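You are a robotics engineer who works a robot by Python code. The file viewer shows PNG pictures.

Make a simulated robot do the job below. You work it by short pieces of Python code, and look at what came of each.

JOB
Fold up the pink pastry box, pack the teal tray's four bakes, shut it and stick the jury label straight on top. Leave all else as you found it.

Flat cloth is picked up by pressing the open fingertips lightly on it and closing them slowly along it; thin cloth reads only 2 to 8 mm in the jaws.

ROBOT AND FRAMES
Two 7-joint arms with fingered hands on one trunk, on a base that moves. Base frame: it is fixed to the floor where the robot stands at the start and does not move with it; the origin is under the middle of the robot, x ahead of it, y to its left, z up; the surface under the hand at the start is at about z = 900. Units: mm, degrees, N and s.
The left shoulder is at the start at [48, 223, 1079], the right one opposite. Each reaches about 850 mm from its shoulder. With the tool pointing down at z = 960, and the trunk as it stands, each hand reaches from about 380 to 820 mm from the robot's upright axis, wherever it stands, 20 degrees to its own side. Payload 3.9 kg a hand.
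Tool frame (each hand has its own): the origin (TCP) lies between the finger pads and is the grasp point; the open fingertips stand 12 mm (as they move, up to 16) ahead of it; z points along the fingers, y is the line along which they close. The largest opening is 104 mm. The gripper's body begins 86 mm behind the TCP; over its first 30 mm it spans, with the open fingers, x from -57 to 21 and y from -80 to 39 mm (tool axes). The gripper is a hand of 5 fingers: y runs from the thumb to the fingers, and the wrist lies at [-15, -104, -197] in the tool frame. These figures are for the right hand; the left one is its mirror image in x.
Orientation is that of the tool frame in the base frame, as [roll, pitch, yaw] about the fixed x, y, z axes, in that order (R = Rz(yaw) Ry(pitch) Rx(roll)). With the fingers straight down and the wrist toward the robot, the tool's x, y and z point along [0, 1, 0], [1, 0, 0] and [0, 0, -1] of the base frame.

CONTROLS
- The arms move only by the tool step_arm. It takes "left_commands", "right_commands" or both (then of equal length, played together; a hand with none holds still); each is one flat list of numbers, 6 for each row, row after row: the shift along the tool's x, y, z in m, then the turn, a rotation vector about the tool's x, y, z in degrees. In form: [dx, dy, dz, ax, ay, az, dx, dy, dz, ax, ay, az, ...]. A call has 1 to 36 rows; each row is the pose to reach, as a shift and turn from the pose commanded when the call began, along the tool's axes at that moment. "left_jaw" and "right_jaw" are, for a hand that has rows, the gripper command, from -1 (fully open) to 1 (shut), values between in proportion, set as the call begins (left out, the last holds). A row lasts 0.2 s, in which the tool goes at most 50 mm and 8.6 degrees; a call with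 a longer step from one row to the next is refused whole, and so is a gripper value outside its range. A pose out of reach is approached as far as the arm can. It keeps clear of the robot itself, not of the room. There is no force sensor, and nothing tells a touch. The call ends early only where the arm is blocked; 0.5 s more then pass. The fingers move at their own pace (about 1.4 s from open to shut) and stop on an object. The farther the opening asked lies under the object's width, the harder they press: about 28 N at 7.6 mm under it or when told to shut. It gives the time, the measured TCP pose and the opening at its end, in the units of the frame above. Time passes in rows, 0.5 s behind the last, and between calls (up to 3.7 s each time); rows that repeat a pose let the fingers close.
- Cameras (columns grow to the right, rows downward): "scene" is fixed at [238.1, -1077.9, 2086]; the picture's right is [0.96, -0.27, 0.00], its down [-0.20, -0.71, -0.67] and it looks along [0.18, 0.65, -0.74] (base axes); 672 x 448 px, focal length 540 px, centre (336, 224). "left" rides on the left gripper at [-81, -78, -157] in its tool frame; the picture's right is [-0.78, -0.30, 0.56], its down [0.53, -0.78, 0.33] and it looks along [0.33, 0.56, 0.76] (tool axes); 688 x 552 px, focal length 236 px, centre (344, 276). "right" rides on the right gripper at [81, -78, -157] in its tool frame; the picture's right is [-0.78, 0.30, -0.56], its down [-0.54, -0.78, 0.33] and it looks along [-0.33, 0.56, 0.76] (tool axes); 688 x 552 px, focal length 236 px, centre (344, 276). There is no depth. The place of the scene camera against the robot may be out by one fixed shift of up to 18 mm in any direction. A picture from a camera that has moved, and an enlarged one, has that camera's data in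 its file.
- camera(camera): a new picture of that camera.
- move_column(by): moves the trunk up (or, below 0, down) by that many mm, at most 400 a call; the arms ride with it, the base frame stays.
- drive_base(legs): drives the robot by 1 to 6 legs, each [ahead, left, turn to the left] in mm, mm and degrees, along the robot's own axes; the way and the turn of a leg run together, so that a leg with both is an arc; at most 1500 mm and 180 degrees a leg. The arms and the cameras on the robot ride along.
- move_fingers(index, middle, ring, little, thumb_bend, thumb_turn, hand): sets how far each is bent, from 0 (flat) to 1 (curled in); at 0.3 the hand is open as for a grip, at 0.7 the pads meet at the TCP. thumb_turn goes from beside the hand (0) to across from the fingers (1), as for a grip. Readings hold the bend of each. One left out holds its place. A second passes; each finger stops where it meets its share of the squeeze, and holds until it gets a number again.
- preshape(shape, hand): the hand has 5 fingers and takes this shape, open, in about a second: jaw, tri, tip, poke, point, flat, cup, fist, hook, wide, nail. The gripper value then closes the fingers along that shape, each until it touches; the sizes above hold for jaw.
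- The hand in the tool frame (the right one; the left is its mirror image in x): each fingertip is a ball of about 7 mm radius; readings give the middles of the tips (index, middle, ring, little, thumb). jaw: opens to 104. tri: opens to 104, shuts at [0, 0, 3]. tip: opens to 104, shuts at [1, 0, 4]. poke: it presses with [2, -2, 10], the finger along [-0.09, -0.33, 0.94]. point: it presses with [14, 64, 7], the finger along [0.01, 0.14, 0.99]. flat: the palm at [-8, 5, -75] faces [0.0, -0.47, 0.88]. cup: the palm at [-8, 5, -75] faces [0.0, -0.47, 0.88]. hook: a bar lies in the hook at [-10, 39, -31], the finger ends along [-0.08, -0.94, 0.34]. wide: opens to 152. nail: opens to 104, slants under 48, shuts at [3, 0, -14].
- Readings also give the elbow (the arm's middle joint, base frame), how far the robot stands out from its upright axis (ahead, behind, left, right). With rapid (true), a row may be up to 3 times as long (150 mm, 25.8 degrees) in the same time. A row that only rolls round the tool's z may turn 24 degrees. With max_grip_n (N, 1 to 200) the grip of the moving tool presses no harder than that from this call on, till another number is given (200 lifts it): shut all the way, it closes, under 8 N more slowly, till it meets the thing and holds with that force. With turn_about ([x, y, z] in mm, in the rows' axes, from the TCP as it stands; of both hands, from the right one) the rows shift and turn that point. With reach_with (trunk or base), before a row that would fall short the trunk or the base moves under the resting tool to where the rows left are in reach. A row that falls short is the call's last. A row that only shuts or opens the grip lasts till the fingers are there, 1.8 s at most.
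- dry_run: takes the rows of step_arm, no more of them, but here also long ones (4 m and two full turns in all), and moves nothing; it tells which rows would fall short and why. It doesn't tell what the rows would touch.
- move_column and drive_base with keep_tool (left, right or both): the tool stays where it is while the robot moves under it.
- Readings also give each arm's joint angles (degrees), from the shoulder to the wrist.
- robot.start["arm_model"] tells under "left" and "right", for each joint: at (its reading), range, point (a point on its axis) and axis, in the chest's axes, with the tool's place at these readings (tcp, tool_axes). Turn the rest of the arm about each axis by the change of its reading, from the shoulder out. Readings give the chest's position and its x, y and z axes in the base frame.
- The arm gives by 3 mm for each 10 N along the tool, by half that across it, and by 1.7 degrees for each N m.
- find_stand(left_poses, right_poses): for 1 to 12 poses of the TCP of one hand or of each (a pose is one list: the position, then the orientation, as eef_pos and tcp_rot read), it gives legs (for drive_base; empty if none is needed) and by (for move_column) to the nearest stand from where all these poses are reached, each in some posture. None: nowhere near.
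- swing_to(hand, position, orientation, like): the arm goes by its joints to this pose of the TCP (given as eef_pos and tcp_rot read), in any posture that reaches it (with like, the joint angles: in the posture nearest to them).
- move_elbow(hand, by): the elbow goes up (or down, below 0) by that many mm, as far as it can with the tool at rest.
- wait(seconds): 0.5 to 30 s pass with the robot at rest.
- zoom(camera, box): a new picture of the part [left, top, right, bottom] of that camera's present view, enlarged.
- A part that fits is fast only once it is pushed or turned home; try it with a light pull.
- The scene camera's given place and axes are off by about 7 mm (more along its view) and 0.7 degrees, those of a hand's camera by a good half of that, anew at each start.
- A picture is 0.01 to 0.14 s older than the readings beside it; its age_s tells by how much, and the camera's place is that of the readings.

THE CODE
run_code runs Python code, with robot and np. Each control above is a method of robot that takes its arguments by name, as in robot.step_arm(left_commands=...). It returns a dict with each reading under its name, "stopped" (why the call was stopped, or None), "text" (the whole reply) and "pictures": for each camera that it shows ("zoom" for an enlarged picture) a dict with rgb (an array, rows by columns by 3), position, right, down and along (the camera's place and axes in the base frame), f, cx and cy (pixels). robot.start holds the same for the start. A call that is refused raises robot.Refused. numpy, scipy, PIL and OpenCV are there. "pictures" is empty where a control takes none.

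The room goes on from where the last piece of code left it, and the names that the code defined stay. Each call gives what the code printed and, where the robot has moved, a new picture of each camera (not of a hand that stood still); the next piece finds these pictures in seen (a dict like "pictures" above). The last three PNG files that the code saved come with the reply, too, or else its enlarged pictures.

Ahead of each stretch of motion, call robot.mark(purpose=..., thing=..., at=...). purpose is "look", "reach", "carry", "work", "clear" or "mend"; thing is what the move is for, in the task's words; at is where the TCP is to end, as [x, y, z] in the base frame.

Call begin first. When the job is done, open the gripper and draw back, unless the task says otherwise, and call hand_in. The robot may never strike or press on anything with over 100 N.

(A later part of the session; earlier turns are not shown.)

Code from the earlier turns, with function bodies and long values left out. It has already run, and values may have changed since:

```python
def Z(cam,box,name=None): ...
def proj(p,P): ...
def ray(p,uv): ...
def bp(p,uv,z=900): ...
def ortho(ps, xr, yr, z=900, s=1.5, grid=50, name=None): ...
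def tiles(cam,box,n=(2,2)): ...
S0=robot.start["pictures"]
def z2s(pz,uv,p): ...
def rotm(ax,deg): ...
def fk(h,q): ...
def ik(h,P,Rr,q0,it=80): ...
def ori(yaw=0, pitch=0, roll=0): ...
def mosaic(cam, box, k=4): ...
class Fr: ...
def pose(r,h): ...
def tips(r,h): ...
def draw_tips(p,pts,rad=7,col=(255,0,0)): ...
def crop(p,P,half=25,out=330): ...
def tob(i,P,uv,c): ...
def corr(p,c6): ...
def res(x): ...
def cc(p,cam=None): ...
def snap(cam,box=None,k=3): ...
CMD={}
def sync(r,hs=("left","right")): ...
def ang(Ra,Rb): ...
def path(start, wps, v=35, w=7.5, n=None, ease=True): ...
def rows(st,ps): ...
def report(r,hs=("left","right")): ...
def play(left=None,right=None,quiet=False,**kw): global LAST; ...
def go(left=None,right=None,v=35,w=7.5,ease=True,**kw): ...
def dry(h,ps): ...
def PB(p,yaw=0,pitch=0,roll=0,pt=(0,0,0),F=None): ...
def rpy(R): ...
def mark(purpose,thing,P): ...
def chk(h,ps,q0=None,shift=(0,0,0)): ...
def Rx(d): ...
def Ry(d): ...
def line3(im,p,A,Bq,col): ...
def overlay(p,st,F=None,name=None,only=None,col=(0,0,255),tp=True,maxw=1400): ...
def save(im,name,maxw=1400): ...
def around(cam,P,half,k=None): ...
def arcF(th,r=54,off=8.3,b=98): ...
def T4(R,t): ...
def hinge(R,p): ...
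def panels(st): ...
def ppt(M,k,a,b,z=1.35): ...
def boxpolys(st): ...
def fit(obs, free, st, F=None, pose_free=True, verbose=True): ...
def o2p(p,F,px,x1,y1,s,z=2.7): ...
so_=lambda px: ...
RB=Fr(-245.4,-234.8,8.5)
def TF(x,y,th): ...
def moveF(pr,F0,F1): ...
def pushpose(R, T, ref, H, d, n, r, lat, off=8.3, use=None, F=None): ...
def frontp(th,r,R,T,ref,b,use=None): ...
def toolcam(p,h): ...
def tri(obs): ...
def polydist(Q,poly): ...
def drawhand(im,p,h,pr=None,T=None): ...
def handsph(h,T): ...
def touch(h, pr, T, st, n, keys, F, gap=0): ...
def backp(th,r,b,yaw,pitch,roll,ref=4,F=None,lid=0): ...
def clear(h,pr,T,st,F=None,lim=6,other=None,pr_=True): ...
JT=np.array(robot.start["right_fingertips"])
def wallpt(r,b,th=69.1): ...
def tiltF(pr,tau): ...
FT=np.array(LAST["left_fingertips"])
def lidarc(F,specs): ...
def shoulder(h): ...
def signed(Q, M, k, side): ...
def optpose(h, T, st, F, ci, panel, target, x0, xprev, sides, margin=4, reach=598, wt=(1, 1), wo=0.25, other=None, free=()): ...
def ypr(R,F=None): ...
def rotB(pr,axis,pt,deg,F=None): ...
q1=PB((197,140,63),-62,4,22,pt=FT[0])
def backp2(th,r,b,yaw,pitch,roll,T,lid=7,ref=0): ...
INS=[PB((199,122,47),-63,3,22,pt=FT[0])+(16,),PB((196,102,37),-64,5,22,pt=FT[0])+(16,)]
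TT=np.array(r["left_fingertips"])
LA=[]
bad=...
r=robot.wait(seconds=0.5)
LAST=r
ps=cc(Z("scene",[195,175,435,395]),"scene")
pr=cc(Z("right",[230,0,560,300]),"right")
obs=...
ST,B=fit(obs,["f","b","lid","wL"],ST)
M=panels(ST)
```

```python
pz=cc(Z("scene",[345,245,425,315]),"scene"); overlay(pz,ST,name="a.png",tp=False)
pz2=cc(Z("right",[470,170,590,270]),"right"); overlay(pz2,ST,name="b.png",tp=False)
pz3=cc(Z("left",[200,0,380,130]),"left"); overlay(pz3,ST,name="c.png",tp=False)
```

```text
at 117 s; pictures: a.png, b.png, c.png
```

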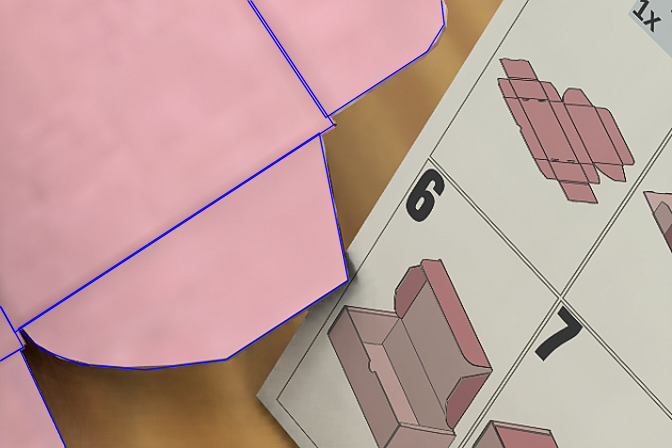

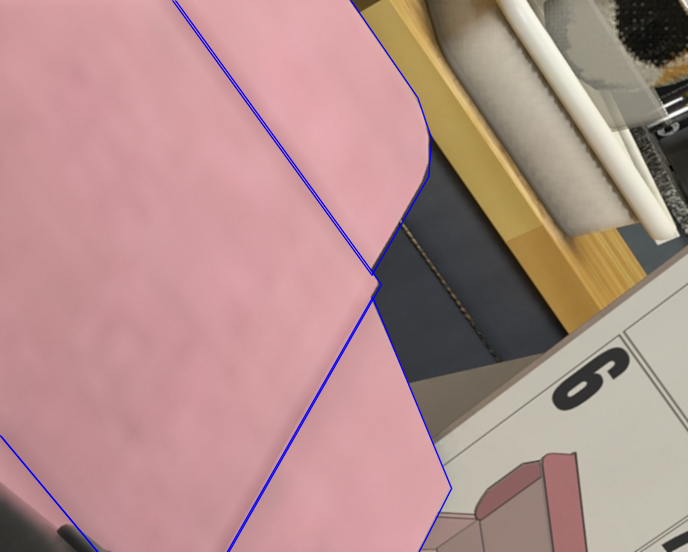

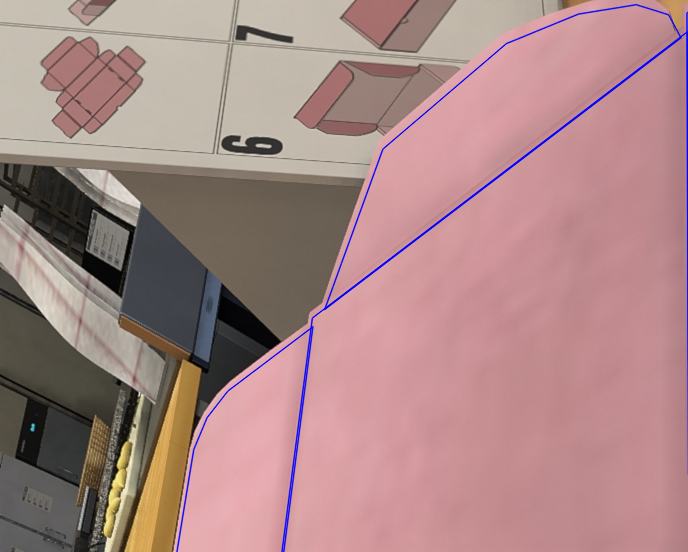

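```python
r=robot.move_fingers(hand="left",thumb_turn=1.0,thumb_bend=0.75); LAST=r; print(r["t"],r["left_bend"],r["left_fingertips"])
TT=np.array(r["left_fingertips"]); TT[:4]=FT[:4]; TT[0]=[-11.7,95,-23]
for p_ in [(200,128,52),(204,114,36),(205,102,29),(204,92,28)]:
    for pit in (0,-6,-12,-18):
        q=PB(p_,-63,pit,18,pt=TT[0]); print(p_,pit,np.linalg.norm(q[0]+q[1]@[15,-104,-197]-shoulder("left")).round(),end=""); clear("left",q,TT,ST,lim=8)
```

```text
120.0 [0.0, 0.0, 0.0, 0.0, 0.88, 0.26] [[-12.6, 97.0, -24.4], [10.8, 104.6, -16.0], [32.1, 96.0, -21.5], [53.8, 75.9, -36.9], [-61.0, 4.3, -20.1]]
(200, 128, 52) 0 593.0   index3/wL- 1; middle3/lid- 6
(200, 128, 52) -6 595.0   index1/wL- -2; middle3/lid- 7
(200, 128, 52) -12 601.0   index1/wL- -6; middle3/lid- 8
(200, 128, 52) -18 609.0   index1/wL- -10
(204, 114, 36) 0 599.0   thumb3/ebL+ -8; index2/wL- -0; index3/lid- 0
(204, 114, 36) -6 601.0   index1/wL- -4; index3/lid- -1; thumb3/ebL+ 2
(204, 114, 36) -12 607.0   index1/wL- -9; index3/lid- -2
(204, 114, 36) -18 615.0   middle1/wL+ -11; index3/lid- -3
(205, 102, 29) 0 601.0   thumb3/ebL+ -10; index2/lid- -6; index2/wL- -5; thumb3/table 2
(205, 102, 29) -6 604.0   index1/wL- -9; index2/lid- -8; thumb3/ebL+ -5
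(205, 102, 29) -12 609.0   middle1/wL+ -11; index2/lid+ -9; thumb3/ebL+ 4
(205, 102, 29) -18 618.0   middle1/wL+ -10; index2/lid+ -8
(204, 92, 28) 0 601.0   index1/wL+ -11; thumb3/ebL- -10; middle2/lid- -9; thumb3/table 2
(204, 92, 28) -6 604.0   middle2/lid+ -9; middle1/wL+ -9; thumb3/ebL+ -6
(204, 92, 28) -12 610.0   ring1/wL+ -10; index2/lid+ -9; thumb3/ebL+ 3
(204, 92, 28) -18 619.0   ring1/wL+ -10; index2/lid+ -8
at 120 s; pictures: scene, left
```

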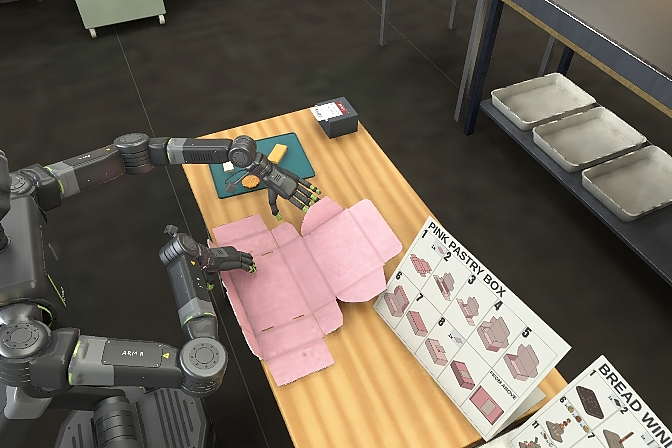

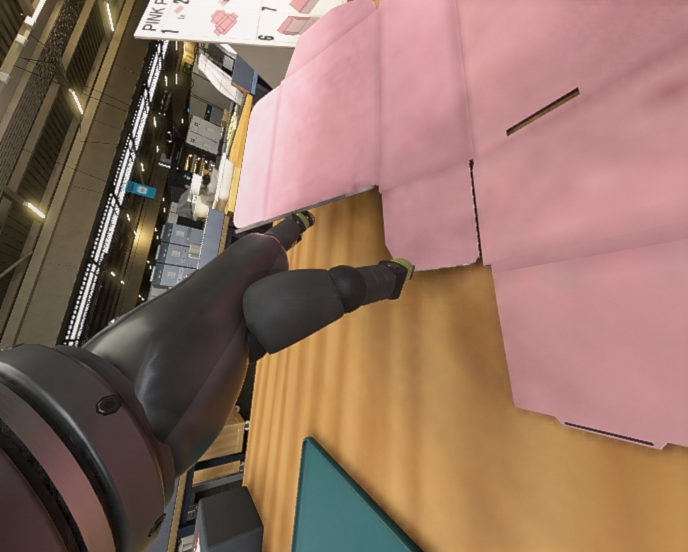

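```python
INS=[PB((199,129,52),-61,-5,16,pt=TT[0])+(14,),PB((203,116,35),-61,-11,12,pt=TT[0])+(14,),PB((203,104,26),-61,-11,9,pt=TT[0])+(14,),PB((202,90,27),-61,-7,6,pt=TT[0])+(14,)]
for q in INS: print(np.linalg.norm(q[0]+q[1]@[15,-104,-197]-shoulder("left")).round(),B.l(TT@q[1].T+q[0])[[1,4]].round().ravel(),end=""); clear("left",q,TT,ST,lim=8)
LA=[]
for a in [(32,116,90,-62,2,6),(42,110,91,-65,11,8),(54,103,92,-69,18,11),(68,97,93,-75,21,14),(82,92,94,-82,21,16),(96,89,94,-89,20,18),(110,87,94,-95,19,18),(122,86,94,-99,19,18)]:
    q,st=backp2(*a,TT); LA.append(q+(17,)); print(a[0],B.l(TT@q[1].T+q[0])[[0,4]].round().ravel(),np.linalg.norm(q[0]+q[1]@[15,-104,-197]-shoulder("left")).round(),end=""); clear("left",q,TT,st,lim=8,other=(CMD["right"],JT))
t=dry("left",path(CMD["left"],INS+LA)); print(t)
```

```text
594.0 [225. 130.  54. 112. 185.  43.]   index1/wL- -1
618.0 [229. 117.  35. 115. 170.  39.]   index1/wL- -5; index3/lid- 1
629.0 [229. 105.  24. 115. 158.  33.]   index1/wL- -9; index2/lid- -6
632.0 [228.  91.  25. 115. 145.  30.]   palm/wL- -12; middle2/lid+ -8; thumb3/ebL+ 6
32 [194.  90.  36. 109. 147.  25.] 617.0   palm/wL- -10; thumb3/ebL+ -6; index1/lid- 0
42 [176.  91.  58.  97. 152.  31.] 599.0   palm/wL- -2; thumb3/ebL+ -0; index2/lid- 0
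54 [154.  92.  74.  84. 156.  34.] 588.0   index2/lid- 0; index2/wL- 0; thumb3/ebL+ 5
68 [128.  93.  86.  69. 164.  40.] 583.0   index2/lid- 0; index2/wL- 0
82 [102.  94.  91.  53. 172.  43.] 584.0   index2/lid- 0; index2/wL- 0
96 [ 77.  94.  91.  39. 178.  43.] 583.0   index2/lid- 0; index2/wL- 0
110 [ 56.  94.  85.  26. 182.  39.] 586.0   index3/lid- 0; index2/wL- 2; index3/b- 7
122 [ 39.  94.  78.  16. 184.  32.] 588.0   index3/lid- 0; index2/wL- 4; index3/b- 6
every row is in reach
left fingertips at the last pose, as now bent (base frame): [[309.0, -131.0, 981.0], [333.0, -141.0, 983.0], [352.0, -132.0, 992.0], [370.0, -107.0, 1006.0], [268.0, -47.0, 934.0]]
at 123 s; pictures: scene
```

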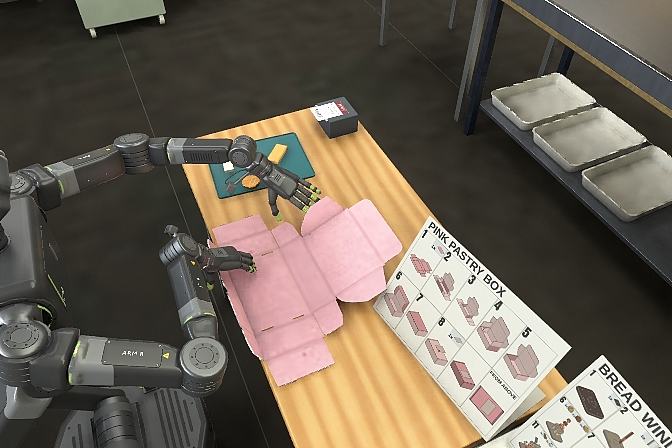

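```python
INS=[PB((198,129,52),-61,-5,16,pt=TT[0])+(15,),PB((200,117,35),-60,-11,12,pt=TT[0])+(15,),PB((200,106,24),-60,-11,9,pt=TT[0])+(15,),PB((199,94,26),-60,-7,6,pt=TT[0])+(15,)]
LA=[]
for a in [(32,115,94,-61,-1,2),(42,110,93,-64,9,5),(54,103,92,-69,17,10),(68,97,93,-75,21,14),(82,92,94,-82,21,16),(96,89,94,-89,20,18),(110,87,94,-95,19,18),(122,86,94,-99,19,18)]:
    q,st=backp2(*a,TT); LA.append(q+(17,))
mark("work","pink pastry box: back wall",LA[-1][0])
go(left=INS+LA[:3],w=6)
print(B.l(tips(LAST,"left")))
```

```text
t 125.6 stopped None
left B: [143.1 177.   27.7] err [ 0.1 -0.8  1. ] rot err [0.  0.  0.4] w 89.8 bend [0.02, 0.0, 0.0, 0.0, 0.84, 0.21] q [ 70  25 -58  52 100 -54 -64]
right B: [-80.6  81.7  13. ] err [1.7 1.5 8.2] rot err [ 0.  -1.9 -0.4] w 95.6 bend [0.3, 0.31, 0.3, 0.3, 0.35, 0.97] q [ 75  23 -86 113  36 -84  76]
[[157.9  93.4  74.5]
 [179.5  90.   75.5]
 [196.2 104.6  82.5]
 [205.7 135.2  93.6]
 [ 78.3 152.6  38.7]]
at 126 s; pictures: scene, left
```

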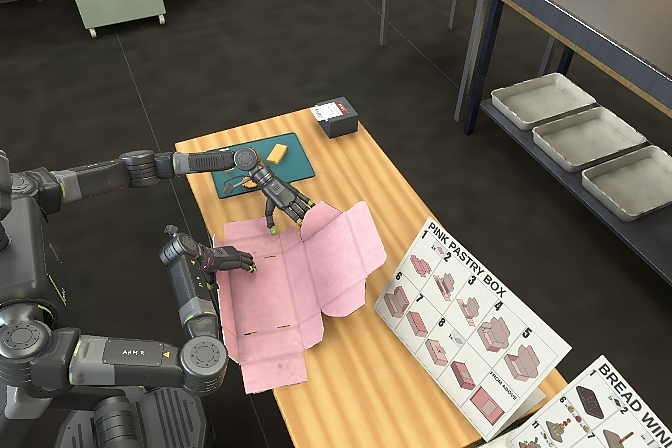

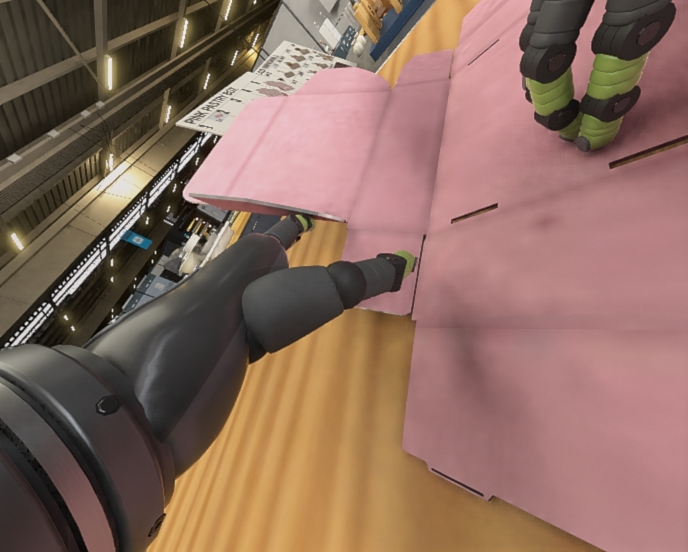

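```python
ps=cc(Z("scene",[195,185,435,405]),"scene"); save(ps["rgb"],"a.png")
pr=cc(Z("right",[230,0,560,300]),"right"); save(pr["rgb"],"b.png")
```

```text
at 127 s; pictures: a.png, b.png
```

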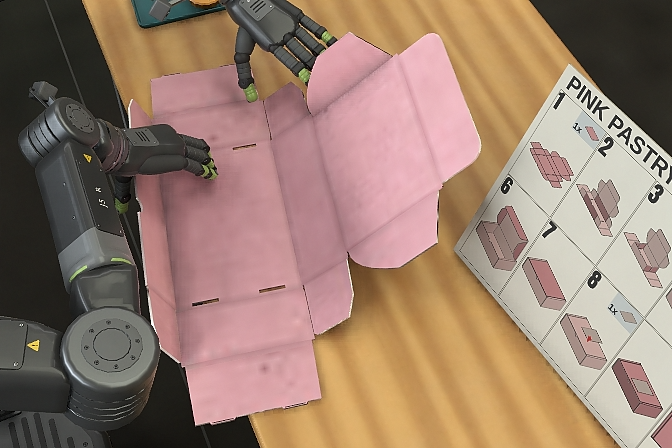

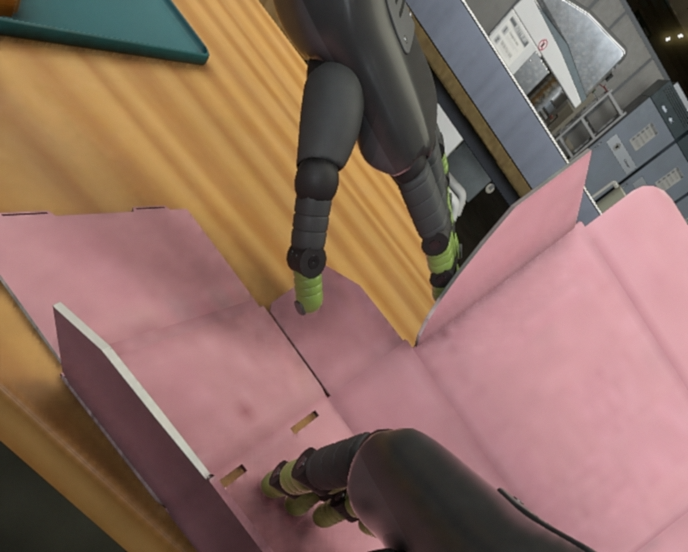

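```python
obs=[(ps,(245,146.5),"base",41.7,116.7),(ps,(272,289),"base",41.7,-116.7),(ps,(205,301.5),"base",-41.7,-116.7),(ps,(152,78),"iL",-73,273.7),(ps,(321,398),"iR",73,-273.7),(ps,(195,425),"iR",-73,-273.7),(ps,(349,32),"wL",277.4,176),(ps,(395,55),"lid",306.7,112.5),(ps,(443,184),"lid",306.7,-112.5),(ps,(290,82),"ebL",134,194.6),
(pr,(304,421),"base",41.7,116.7),(pr,(190,209),"iL",73,273.7),(pr,(590,151),"wL",277.4,176),(pr,(580,222),"lid",306.7,112.5),(pr,(407,341),"b",151.7,120.6),(pr,(211,475),"f",-151.7,120.6)]
ST,B=fit(obs,["f","b","lid","wL"],ST); print(RB.l(B.o),B.th-8.5,B.l(tips(LAST,"left")),B.l(tips(LAST,"right")),ypr(CMD["left"][1]),ypr(CMD["right"][1]))
clear("left",pose(LAST,"left"),LAST["left_fingertips"],ST,lim=12)
c0=bp(ps,(454,249),903); print("card corner",c0,RB.l(c0),"start",bp(cc(S0["scene"],"scene"),(371.3,300.5),903))
```

```text
pose [ 269.2 -234.3] -2.19 {'f': 67.6, 'b': 34.7, 'lid': 5.6, 'wL': 59.1} res [-1.1  0.3 -0.  -0.4  0.5  0.5 -2.1  1.5  0.  -0.4  0.3 -0.2 -0.1  0.   2.2 -2.1 -1.2  3.5  1.7 -0.9  1.5 -0.2 -1.   0.   0.1 -0.4  0.9  0.1 -0.5 -1.3 -0.4 -0.6]
[509.  -75.6   0. ] -10.694339046923513 [[154.1 131.4  74.5]
 [175.9 132.5  75.5]
 [189.3 150.2  82.5]
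 [192.3 182.   93.6]
 [ 64.1 173.   38.7]] [[ -27.    99.5   11.5]
 [ -19.1   84.1   11.6]
 [ -12.3   69.4   15.1]
 [  -8.8   54.9   33.9]
 [-130.9   47.2    9.9]] [-57.2  17.   10. ] [24.3 -0.   0. ]
   index3/wL- 1; middle3/lid+ 12
card corner [ 544.1 -356.6  903. ] [ 762.9 -237.1    3. ] start [ 546.6 -335.1  903. ]
at 127 s; pictures: none, as the robot has not moved
```

```python
G3=TF(522,-12,22)
Lw=[PB((172,168,70),-58,15,8,pt=TT[0]),PB((225,232,70),-66,16,0,pt=FT[1],F=G3)]
pl_=path(CMD["left"],Lw,v=24)
STr=dict(ST,b=18,lid=2,wL=33)
for p_ in pl_: clear("left",p_,TT,STr,lim=5)
clear("left",Lw[-1],FT,STr,G3,lim=30)
Rw=[PB((-22,84,22),20,2,pt=JT[1])+(8,),PB(wallpt(27,62,67.6),2,15)+(10,)]
pr_=[CMD["right"]]*3+path(CMD["right"],Rw,v=10,w=5)
print(dry("left",pl_),dry("right",pr_))
mark("mend","pink pastry box",Rw[-1][0])
play(left=pl_,right=pr_,quiet=True)
r=robot.preshape(shape="flat",hand="left"); LAST=r
ps=cc(Z("scene",[195,185,435,405]),"scene"); overlay(ps,STr,name="a.png")
report(r)
```

```text
ring3/wL- -8
   middle3/wL- -7
   
   
   
   
   
   
   
   
   
   
   
   
every row is in reach
left fingertips at the last pose, as now bent (base frame): [[326.0, 134.0, 970.0], [348.0, 143.0, 968.0], [352.0, 166.0, 971.0], [345.0, 198.0, 980.0], [224.0, 137.0, 947.0]] every row is in reach
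right fingertips at the last pose, as now bent (base frame): [[239.0, -163.0, 938.0], [241.0, -181.0, 938.0], [239.0, -197.0, 942.0], [233.0, -212.0, 959.0], [124.0, -169.0, 910.0]]
t 131.2 stopped None
left B: [-21.4 425.4  23.3] err [ 1.  -0.9  2.2] rot err [ 0.3  0.1 -0.1] w 95.9 bend [0.0, 0.01, 0.01, 0.0, 0.7, 0.02] q [ 54  61 -50  78 107 -50 -47]
right B: [-90.1  62.6  26. ] err [-0.8  0.6 -0.3] rot err [-0.1  0.1 -0.1] w 95.2 bend [0.3, 0.3, 0.3, 0.3, 0.35, 0.97] q [  73   15  -90  117   20 -108  100]
at 132 s; pictures: scene, right, left, a.png
```

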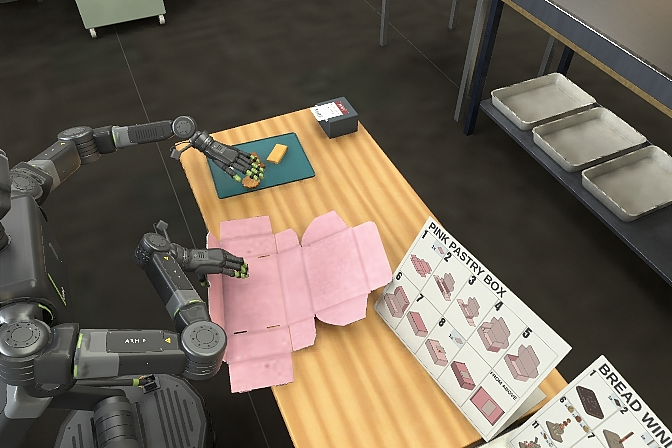

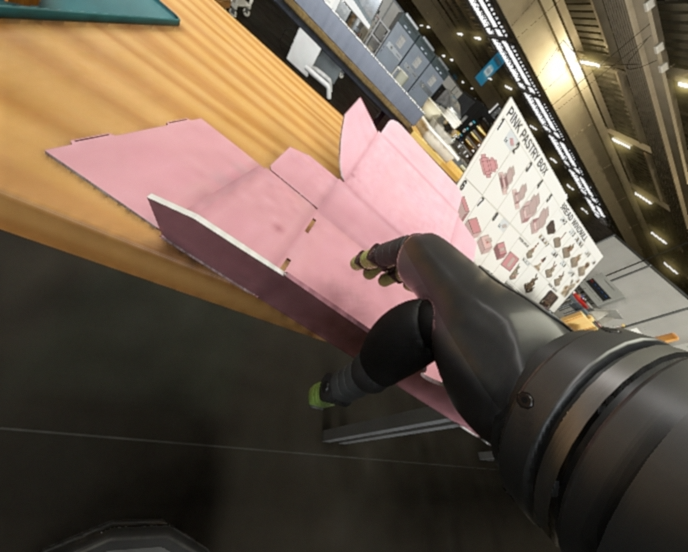

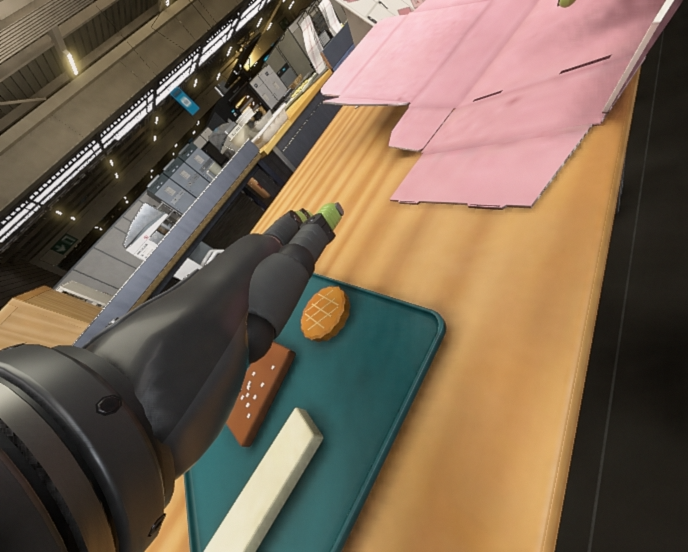

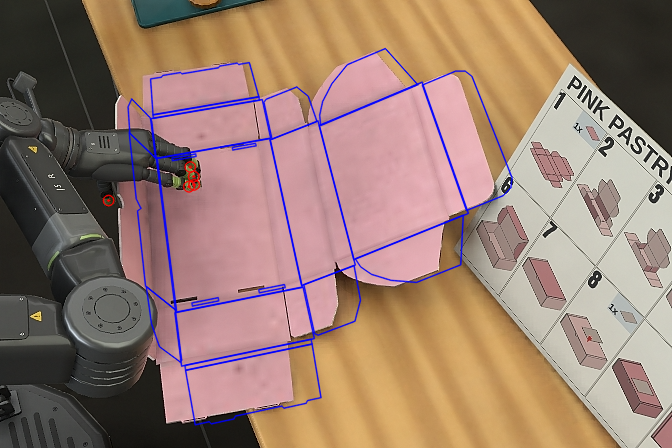

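```python
pr=cc(seen["right"],"right"); pl=cc(seen["left"],"left")
obs=[(ps,(251,291),"base",41.7,-116.7),(ps,(184,300),"base",-41.7,-116.7),(ps,(143,74),"iL",-73,273.7),(ps,(293,402),"iR",73,-273.7),(ps,(165,422),"iR",-73,-273.7),(ps,(377,49),"wL",277.4,176),(ps,(411,83),"lid",306.7,112.5),(ps,(451,216),"lid",306.7,-112.5),
(pr,(311,225),"base",41.7,116.7),(pr,(46,152),"iL",-73,273.7),(pr,(360,97),"wL",277.4,176),(pr,(286,274),"f",-151.7,120.6),(pl,(487,96),"base",41.7,116.7),(pl,(585,65),"base",-41.7,116.7),(pl,(391,200),"iL",73,273.7),(pl,(325,102),"wL",277.4,176)]
ST,B=fit(obs,["f","b","lid","wL","tilt","dz"],STr); print(RB.l(B.o),B.th-8.5,B.l(tips(LAST,"right")),ypr(CMD["right"][1]))
M=panels(ST); print(RB.l(B.w([ppt(M,"tuck",367,-101),ppt(M,"wR",277,-176),ppt(M,"lid",306,-112)])))
```

```text
pose [ 248.4 -227.3] -4.39 {'f': 64.9, 'b': 20.9, 'lid': -0.1, 'wL': 28.2, 'tilt': -0.1, 'dz': 0.4} res [ 0.1 -2.  -0.1  0.4 -0.4  2.3  0.7 -1.8  1.8  1.2 -3.   2.1 -1.6  2.1 -3.3  2.8  0.8 -0.5  1.5 -2.5  0.9 -0.6 -0.3 -0.2  0.5  0.5 -0.9 -0.2 -1.2 -0.5 -3.4  1.3]
[489.5 -65.5   0. ] -12.890591767593708 [[ -15.6   63.3   37.4]
 [ -12.4   46.6   37.3]
 [ -12.8   29.9   41.1]
 [ -18.5   14.7   58.6]
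 [-127.8   49.5    9.7]] [ 4.2 15.   0. ]
[[ 806.1 -241.6  104.6]
 [ 707.3 -295.9   72.9]
 [ 748.  -239.6   83.1]]
at 132 s; pictures: none, as the robot has not moved
```

```python
PIN=PB(wallpt(27,58,65),0,18)
mark("mend","pink pastry box",moveF(PIN,B,G3)[0])
play(right=path(CMD["right"],[PIN],v=5,w=2),right_jaw=0.3,quiet=True)
play(right=[CMD["right"]],right_jaw=1.0,quiet=True); print(LAST["right_width"])
def pinpose(x,y,rot):
    return (RB.w([x,y,RB.l(PIN[0])[2]]),rotm([0,0,1],rot)@PIN[1])
print(RB.l(PIN[0])); e=RB.l(moveF(PIN,B,G3)[0]); print(e)
Rw=[pinpose(410,32,9),pinpose(411,26,28),pinpose(e[0],e[1],44)]
t=dry("right",path(CMD["right"],Rw)); print(t)
if LAST["right_width"]<6 and "fall short" not in t:
    go(right=Rw,v=10,w=3.2)
    ps=cc(Z("scene",[180,170,420,390]),"scene"); overlay(ps,ST,G3,name="a.png")
```

```text
0.0
[414.3  11.2  25.8]
[416.4   7.9  25.8]
every row is in reach
right fingertips at the last pose, as now bent (base frame): [[166.0, -158.0, 923.0], [176.0, -171.0, 925.0], [184.0, -185.0, 926.0], [191.0, -199.0, 938.0], [159.0, -169.0, 921.0]]
t 139.8 stopped None
left B: [-16.6 418.4  22.8] err [ 0.8 -1.2  1.7] rot err [ 0.3  0.2 -0.1] w 95.9 bend [0.0, 0.01, 0.01, 0.0, 0.7, 0.0] q [ 55  61 -52  77 108 -49 -47]
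right B: [-88.5  54.6  25.6] err [-0.9 -0.8 -0.2] rot err [-0.2 -0.2 -0.2] w 0.0 bend [0.69, 0.72, 0.73, 0.72, 0.69, 1.0] q [  84   32 -103  127   18  -65   84]
at 140 s; pictures: scene, right, a.png
```

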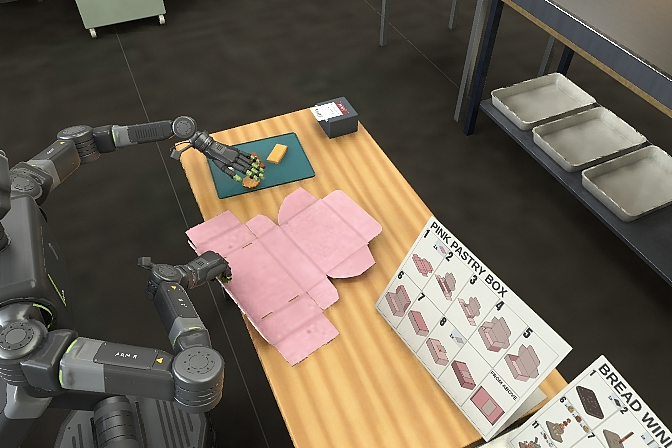

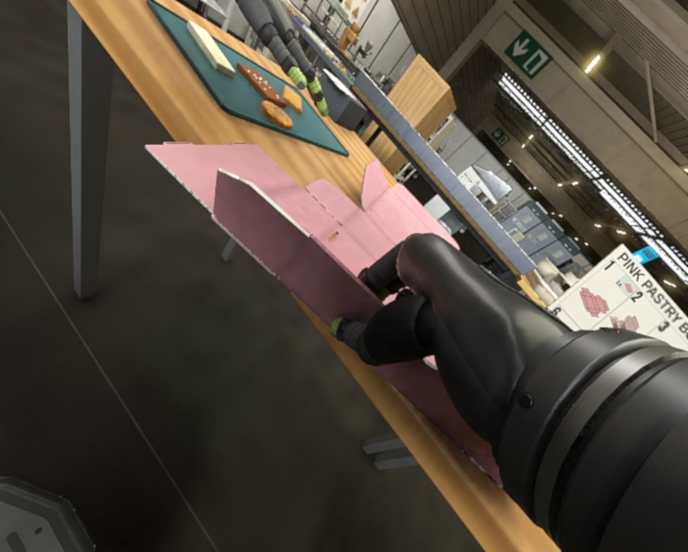

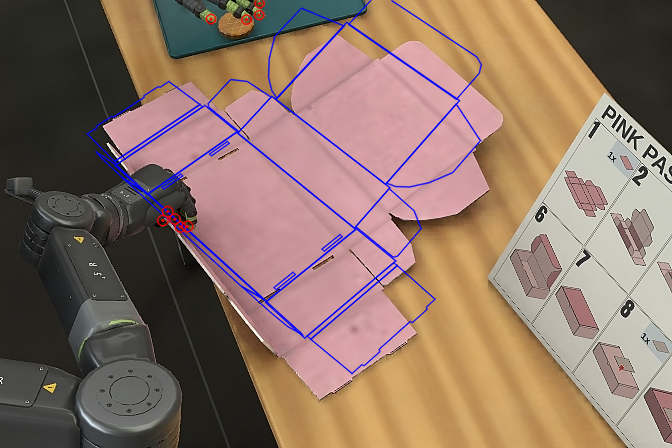

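```python
Rw=[pinpose(430,6,52)]
go(right=Rw,v=5,w=2.5,quiet=True)
ps=cc(Z("scene",[180,170,420,390]),"scene"); overlay(ps,ST,TF(533,-16,21),name="a.png")
pl=snap("left",(250,0,688,330),2); overlay(pl,ST,TF(533,-16,21),name="b.png")
```

```text
at 141 s; pictures: scene, right, a.png, b.png
```

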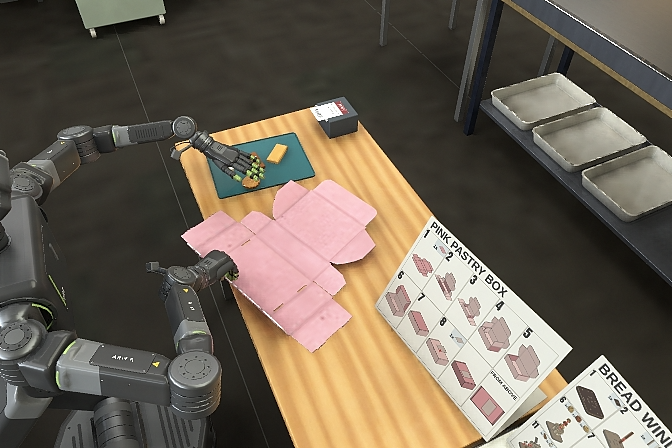

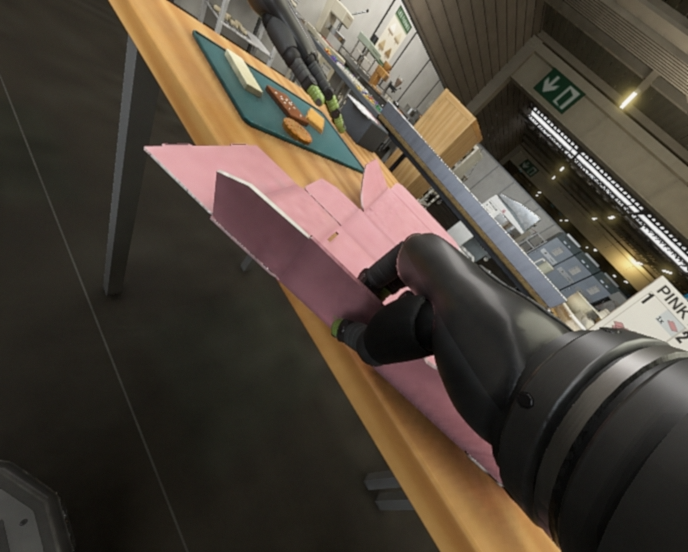

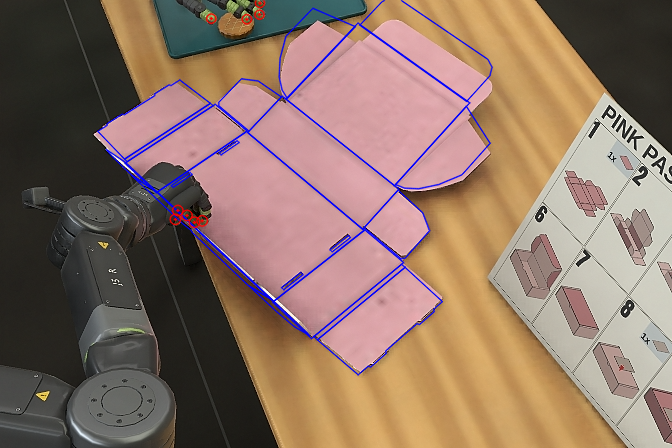

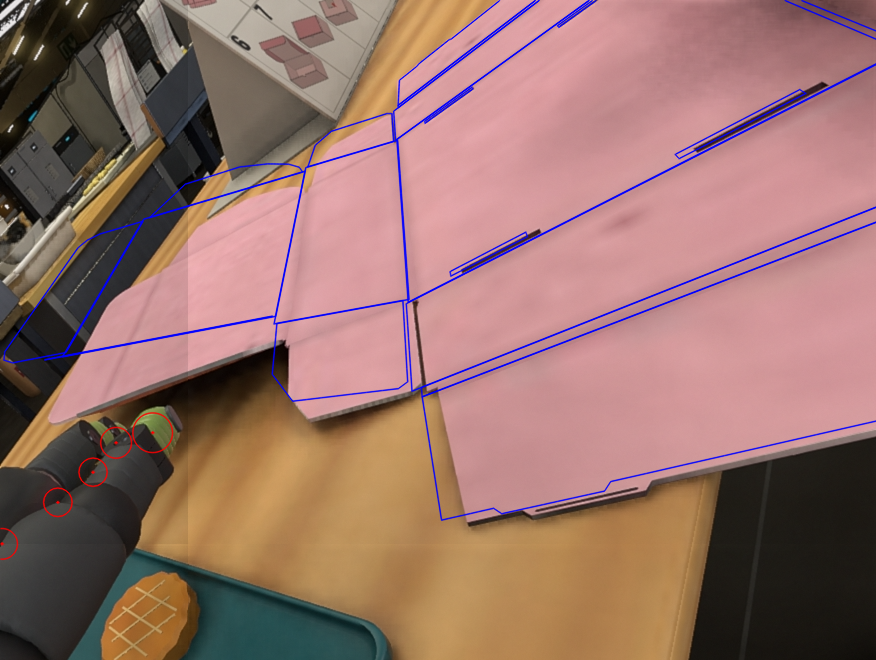

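```python
B=TF(533,-16,21)
obs=[(ps,(341,243),"base",41.7,-116.7),(ps,(293,282),"base",-41.7,-116.7),(ps,(226,150),"base",41.7,116.7),(ps,(93,135),"iL",-73,273.7),(ps,(178,81),"iL",73,273.7),(ps,(443,299),"iR",73,-273.7),(ps,(359,375),"iR",-73,-273.7),(ps,(314,21),"wL",277.4,176),(ps,(363,41),"lid",306.7,112.5),(ps,(472,118),"lid",306.7,-112.5),(ps,(240,84),"ebL",134,194.6),
(pl,(501,251),"base",41.7,116.7),(pl,(761,117),"base",-41.7,116.7),(pl,(468,521),"iL",73,273.7),(pl,(308,417),"ebL",134,194.6),(pl,(285,341),"lid",152.5,112.5),(pl,(77,414),"wL",277.4,176)]
ST,B=fit(obs,["b","lid","wL"],dict(f=67,b=12,lid=0,wL=30)); print(RB.l(B.o),B.th-8.5,B.l(tips(LAST,"right")),ypr(CMD["right"][1]))
M=panels(ST); print([ppt(M,"lid",a,112,-1.35) for a in (160,180,200,220,240,260,280,300)],ppt(M,"wL",220,176),ppt(M,"wL",190,160),ppt(M,"ebL",134,195)); print(LAST["left_fingertips"])
```

```text
pose [ 281.7 -173.1] 30.46 {'b': 8.5, 'lid': 1.6, 'wL': 28.0} res [-2.   1.  -1.  -0.   0.4 -0.8  1.6 -0.4 -3.8  1.8 -0.4  1.6  1.2 -0.4  5.1  0.8 -4.6 -1.6 -1.4 -0.7 -0.1  0.6 -1.3 -0.2 -2.7  0.1 -1.  -1.   0.1  0.8  1.3 -1.1  0.3
  0.5]
[530.4 -16.9   0. ] 21.95839045240686 [[-80.2  65.8  22. ]
 [-77.7  48.9  24.4]
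 [-78.3  32.   25.8]
 [-74.   18.8  37.2]
 [-91.1  57.3  20.7]] [17.2 18.   0. ]
[array([159.3, 112. ,  12.2]), array([179. , 112. ,  15.7]), array([198.7, 112. ,  19.2]), array([218.4, 112. ,  22.8]), array([238.1, 112. ,  26.3]), array([257.8, 112. ,  29.8]), array([277.4, 112. ,  33.3]), array([297.1, 112. ,  36.8])] [212.6 167.8  54.9] [184.4 153.7  42.2] [133.2 195.   10.8]
[[-11.8, 95.6, -24.6], [11.0, 102.4, -14.7], [31.7, 94.8, -20.1], [53.8, 75.9, -36.9], [-39.5, 57.1, -47.3]]
at 141 s; pictures: none, as the robot has not moved
```

```python
FT=np.array(LAST["left_fingertips"]); FT[0]=[-11.5,94.5,-23]; FT[1]=[11,104,-17]; FT[2]=[32,95.5,-21]
JM=np.array([[6,50,4.5],[-11,50,5.3],[-28,50,2],[-43,49,-17],[0,-50,3.]])
Rw=[(CMD["right"][0]+B.R@[-2,0,8],CMD["right"][1],3),PB((-92,66,92),10,10),PB((-40,84,104),2,2),PB((-8,88,60),0,0),PB((-8,88,20),0,0),PB((-8,88,4),0,0)+(5,)]
pr_=path(CMD["right"],Rw,v=26)
for p_ in pr_[3::2]: clear("right",p_,JM,ST,lim=8)
print(dry("right",pr_)); clear("right",PB((-8,88,14),0,0),JM,dict(f=67,b=104,lid=8,wL=28),lim=30)
for ro,pit in ((8,20),(12,20),(12,16)):
    q=PB((207,98,0),-68,pit,ro,pt=FT[4]); z=B.l(FT@q[1].T+q[0])[:,2]-[7,7,7,7,8.5]; q=(q[0]+[0,0,1.2-z.min()],q[1]); print(ro,pit,B.l(FT@q[1].T+q[0]).round().ravel(),np.linalg.norm(q[0]+q[1]@[15,-104,-197]-shoulder("left")).round()); clear("left",q,FT,ST,lim=8)
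```

```text
middle3/base+ 6
   middle3/base+ -8; middle3/table -5
   thumb3/base- -10; index3/table -7
every row is in reach
right fingertips at the last pose, as now bent (base frame): [[232.0, -94.0, 899.0], [238.0, -110.0, 902.0], [241.0, -126.0, 905.0], [253.0, -137.0, 916.0], [223.0, -105.0, 902.0]]
   middle3/base+ -1; middle3/table 2; middle1/b+ 12; thumb3/f+ 13; middle1/lid+ 16; index3/sL+ 22; index1/wL+ 24; index1/ebL+ 26; thumb2/efL+ 28
8 20 [250.  69.   8. 275.  67.   9. 291.  83.  13. 301. 113.  24. 207.  98.  14.] 593.0
   index1/lid- -7; index1/wL- -7; index3/table 1; little3/tuck- 8; wrist/tray 15
12 20 [251.  69.   8. 276.  67.  11. 291.  83.  16. 300. 113.  28. 207.  98.  12.] 588.0
   middle1/lid- -8; palm/wL- -8; index3/table 1; little3/tuck- 4
12 16 [251.  70.   8. 276.  68.  10. 291.  84.  16. 300. 113.  30. 207.  98.  15.] 584.0
   palm/wL- -14; middle1/lid- -10; index3/table 1; little3/tuck- 3
at 141 s; pictures: scene
```

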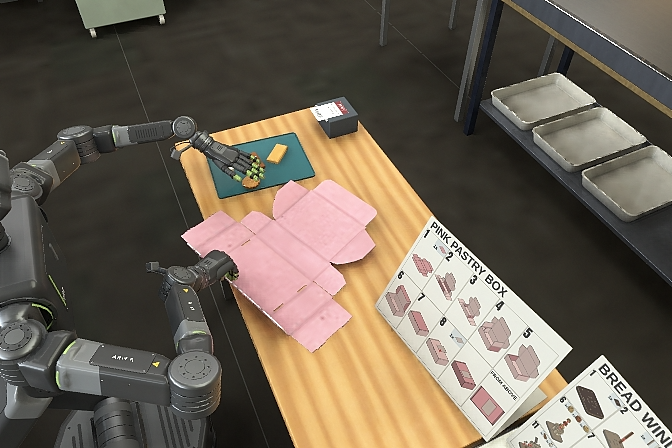

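```python
mark("reach","pink pastry box: floor",Rw[-1][0])
pr_=[CMD["right"]]*2+pr_
Lw=[PB((188,192,20),-67,20,7,pt=FT[4])]
pl_=[CMD["left"]]*6+path(CMD["left"],Lw,v=12,w=3)
for p_ in pl_[6::2]: clear("left",p_,FT,ST,lim=8)
play(left=pl_,right=pr_,right_jaw=-0.65)
print(B.l(tips(LAST,"right")),B.l(tips(LAST,"left")))
ps=cc(Z("scene",[180,170,420,390]),"scene"); overlay(ps,ST,name="a.png")
pl=cc(Z("left",[280,0,688,330]),"left"); overlay(pl,ST,name="b.png")
```

```text
thumb1/tray 7
   thumb1/tray -2; index3/table 6
t 147.5 stopped None
left B: [215.5 242.9 -36.3] err [-1.1 -1.9  2.4] rot err [ 0.  -0.1 -0.1] w 95.9 bend [0.0, 0.01, 0.01, 0.0, 0.7, 0.0] q [ 54  45 -52  63 103 -40 -59]
right B: [-6.7 88.5 13.1] err [1.3 0.5 9.1] rot err [-0.3 -1.8 -0.3] w 84.5 bend [0.37, 0.38, 0.37, 0.37, 0.37, 0.98] q [  93   13 -104   97   50  -62   77]
[[ 43.   94.6  10.7]
 [ 41.8  77.1  11.1]
 [ 43.6  61.5  15.1]
 [ 42.9  46.2  31.6]
 [-58.3  89.    8.5]] [[230.1 160.7  17.6]
 [255.5 160.9  13.5]
 [270.6 177.   18.5]
 [280.6 206.8  30.5]
 [186.7 190.1  22.3]]
at 148 s; pictures: scene, right, left, a.png, b.png
```

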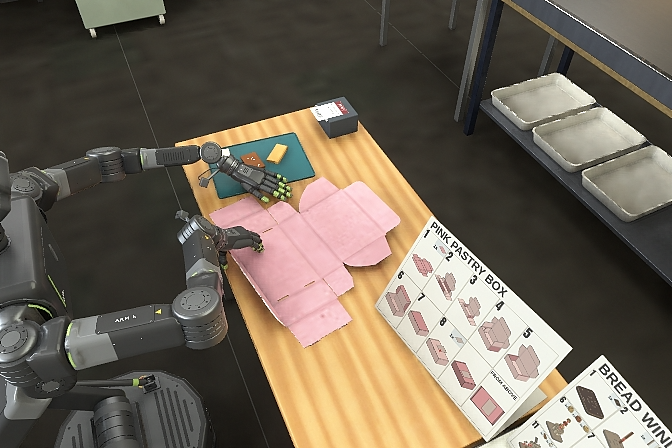

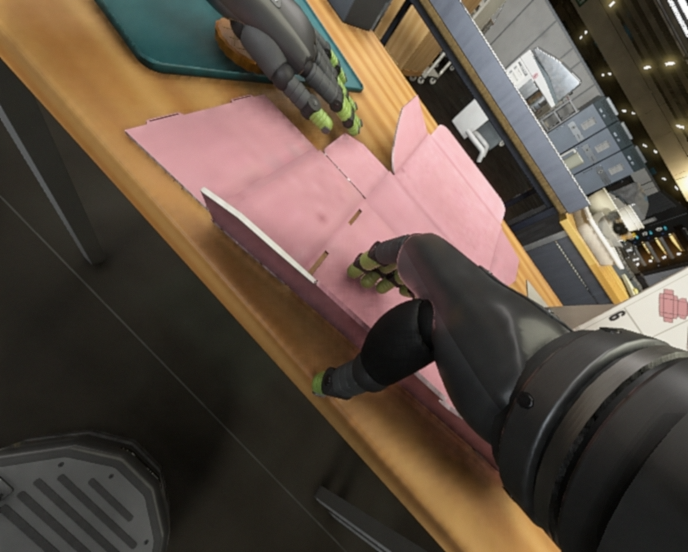

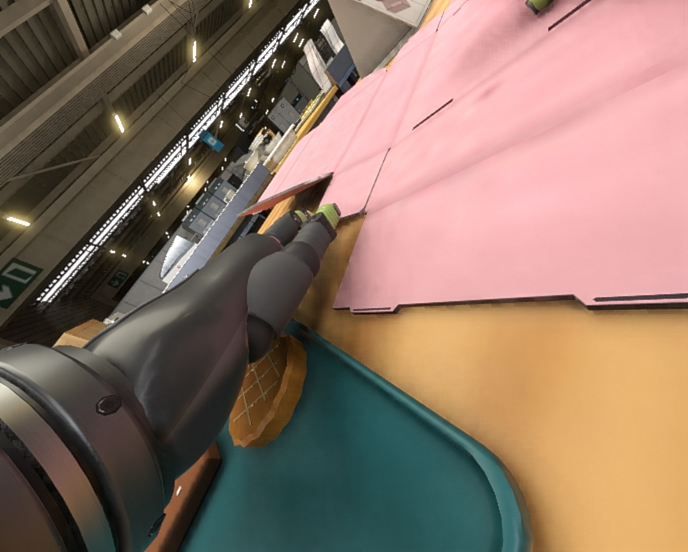

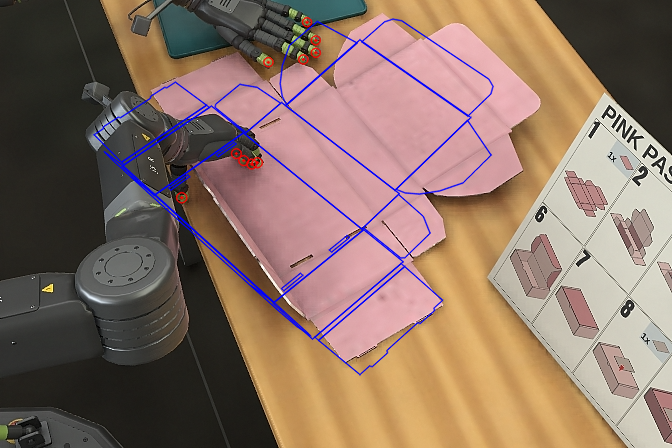

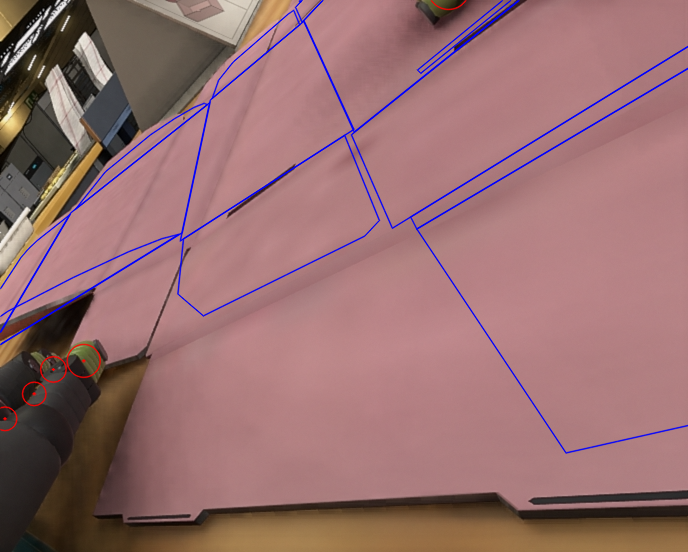

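```python
pr=cc(seen["right"],"right"); pl=cc(seen["left"],"left")
obs=[(ps,(270,123),"base",41.7,116.7),(ps,(302,261),"base",-41.7,-116.7),(ps,(151,92),"iL",-73,273.7),(ps,(239,53),"iL",73,273.7),(ps,(444,300),"iR",73,-273.7),(ps,(345,362),"iR",-73,-273.7),(ps,(384,14),"wL",277.4,176),(ps,(421,39),"lid",306.7,112.5),(ps,(512,130),"lid",306.7,-112.5),
(pr,(355,216),"base",41.7,116.7),(pr,(319,262),"base",-41.7,116.7),(pr,(125,130),"iL",-73,273.7),(pr,(417,96),"wL",277.4,176),(pr,(317,280),"f",-151.7,120.6),(pr,(393,174),"lid",152.5,112.5),(pl,(433,114),"base",41.7,116.7),(pl,(333,307),"iL",73,273.7),(pl,(333,173),"lid",152.5,112.5),(pl,(241,215),"wL",277.4,176)]
ST,B=fit(obs,["f","b","lid","wL"],dict(f=67,b=9,lid=1,wL=28),TF(585,-10,11)); print(RB.l(B.o),B.th-8.5,B.l(tips(LAST,"right")),ypr(CMD["right"][1]))
print("tart",RB.l(bp(pl,(266,388),916)))
print([B.l(RB.w(p)) for p in [(615,340,0),(510,312,0),(815,295,0)]])
```

```text
pose [ 325.5 -143.2] 18.99 {'f': 67.3, 'b': 9.0, 'lid': -2.3, 'wL': 33.2} res [-0.3  1.   0.7  0.5 -1.1 -1.8 -3.  -1.4  0.4  5.4  1.7  0.5 -1.3 -0.6 -0.6  1.2 -0.   2.8  0.9 -0.2  0.8 -0.7  0.7 -0.6  0.5 -0.5  0.3  0.2  1.   1.  -1.8  2.5 -0.3
  0.9  1.8  0.1 -4.4  2.4]
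[578.2   6.2   0. ] 10.486487487092916 [[ -27.8   87.2   10.7]
 [ -25.5   69.9   11.1]
 [ -20.6   54.9   15.1]
 [ -18.4   39.8   31.6]
 [-126.    61.5    8.5]] [11.5 -0.   0. ]
tart [600.1 338.1  16. ]
[array([ 96.9, 321.5,   0. ]), array([-11.4, 313.1,   0. ]), array([285.4, 240.9,   0. ])]
at 148 s; pictures: none, as the robot has not moved
```

```python
Rw=[(CMD["right"][0]+[0,0,102],CMD["right"][1])]
Lw=[(CMD["left"][0]+[0,0,14],CMD["left"][1])]
mark("mend","pink pastry box: floor",PB((-8,88,4))[0])
go(left=Lw,right=Rw,v=28,quiet=True)
r=robot.drive_base(legs=[[50,118,-10]],keep_tool="left"); LAST=r; sync(r); print(r["stopped"],r["robot x, y, heading"]); report(r)
ps=cc(Z("scene",[190,150,430,370]),"scene"); overlay(ps,ST,name="a.png")
pl=cc(Z("left",[200,0,688,500]),"left"); overlay(pl,ST,name="b.png")
```

```text
None [-204.1, -116.6, -1.8]
t 157.3 stopped None
left B: [113.4 264.  -21.8] err [0. 0. 0.] rot err [0. 0. 0.] w 95.9 bend [0.0, 0.01, 0.01, 0.0, 0.7, 0.0] q [ 45  64 -58 100  67 -25  -6]
right B: [ -7.6  84.9 106.1] err [0. 0. 0.] rot err [0. 0. 0.] w 85.0 bend [0.37, 0.37, 0.37, 0.37, 0.37, 0.98] q [102  14 -98  98  64 -67  70]
at 157 s; pictures: scene, right, left, a.png, b.png
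```

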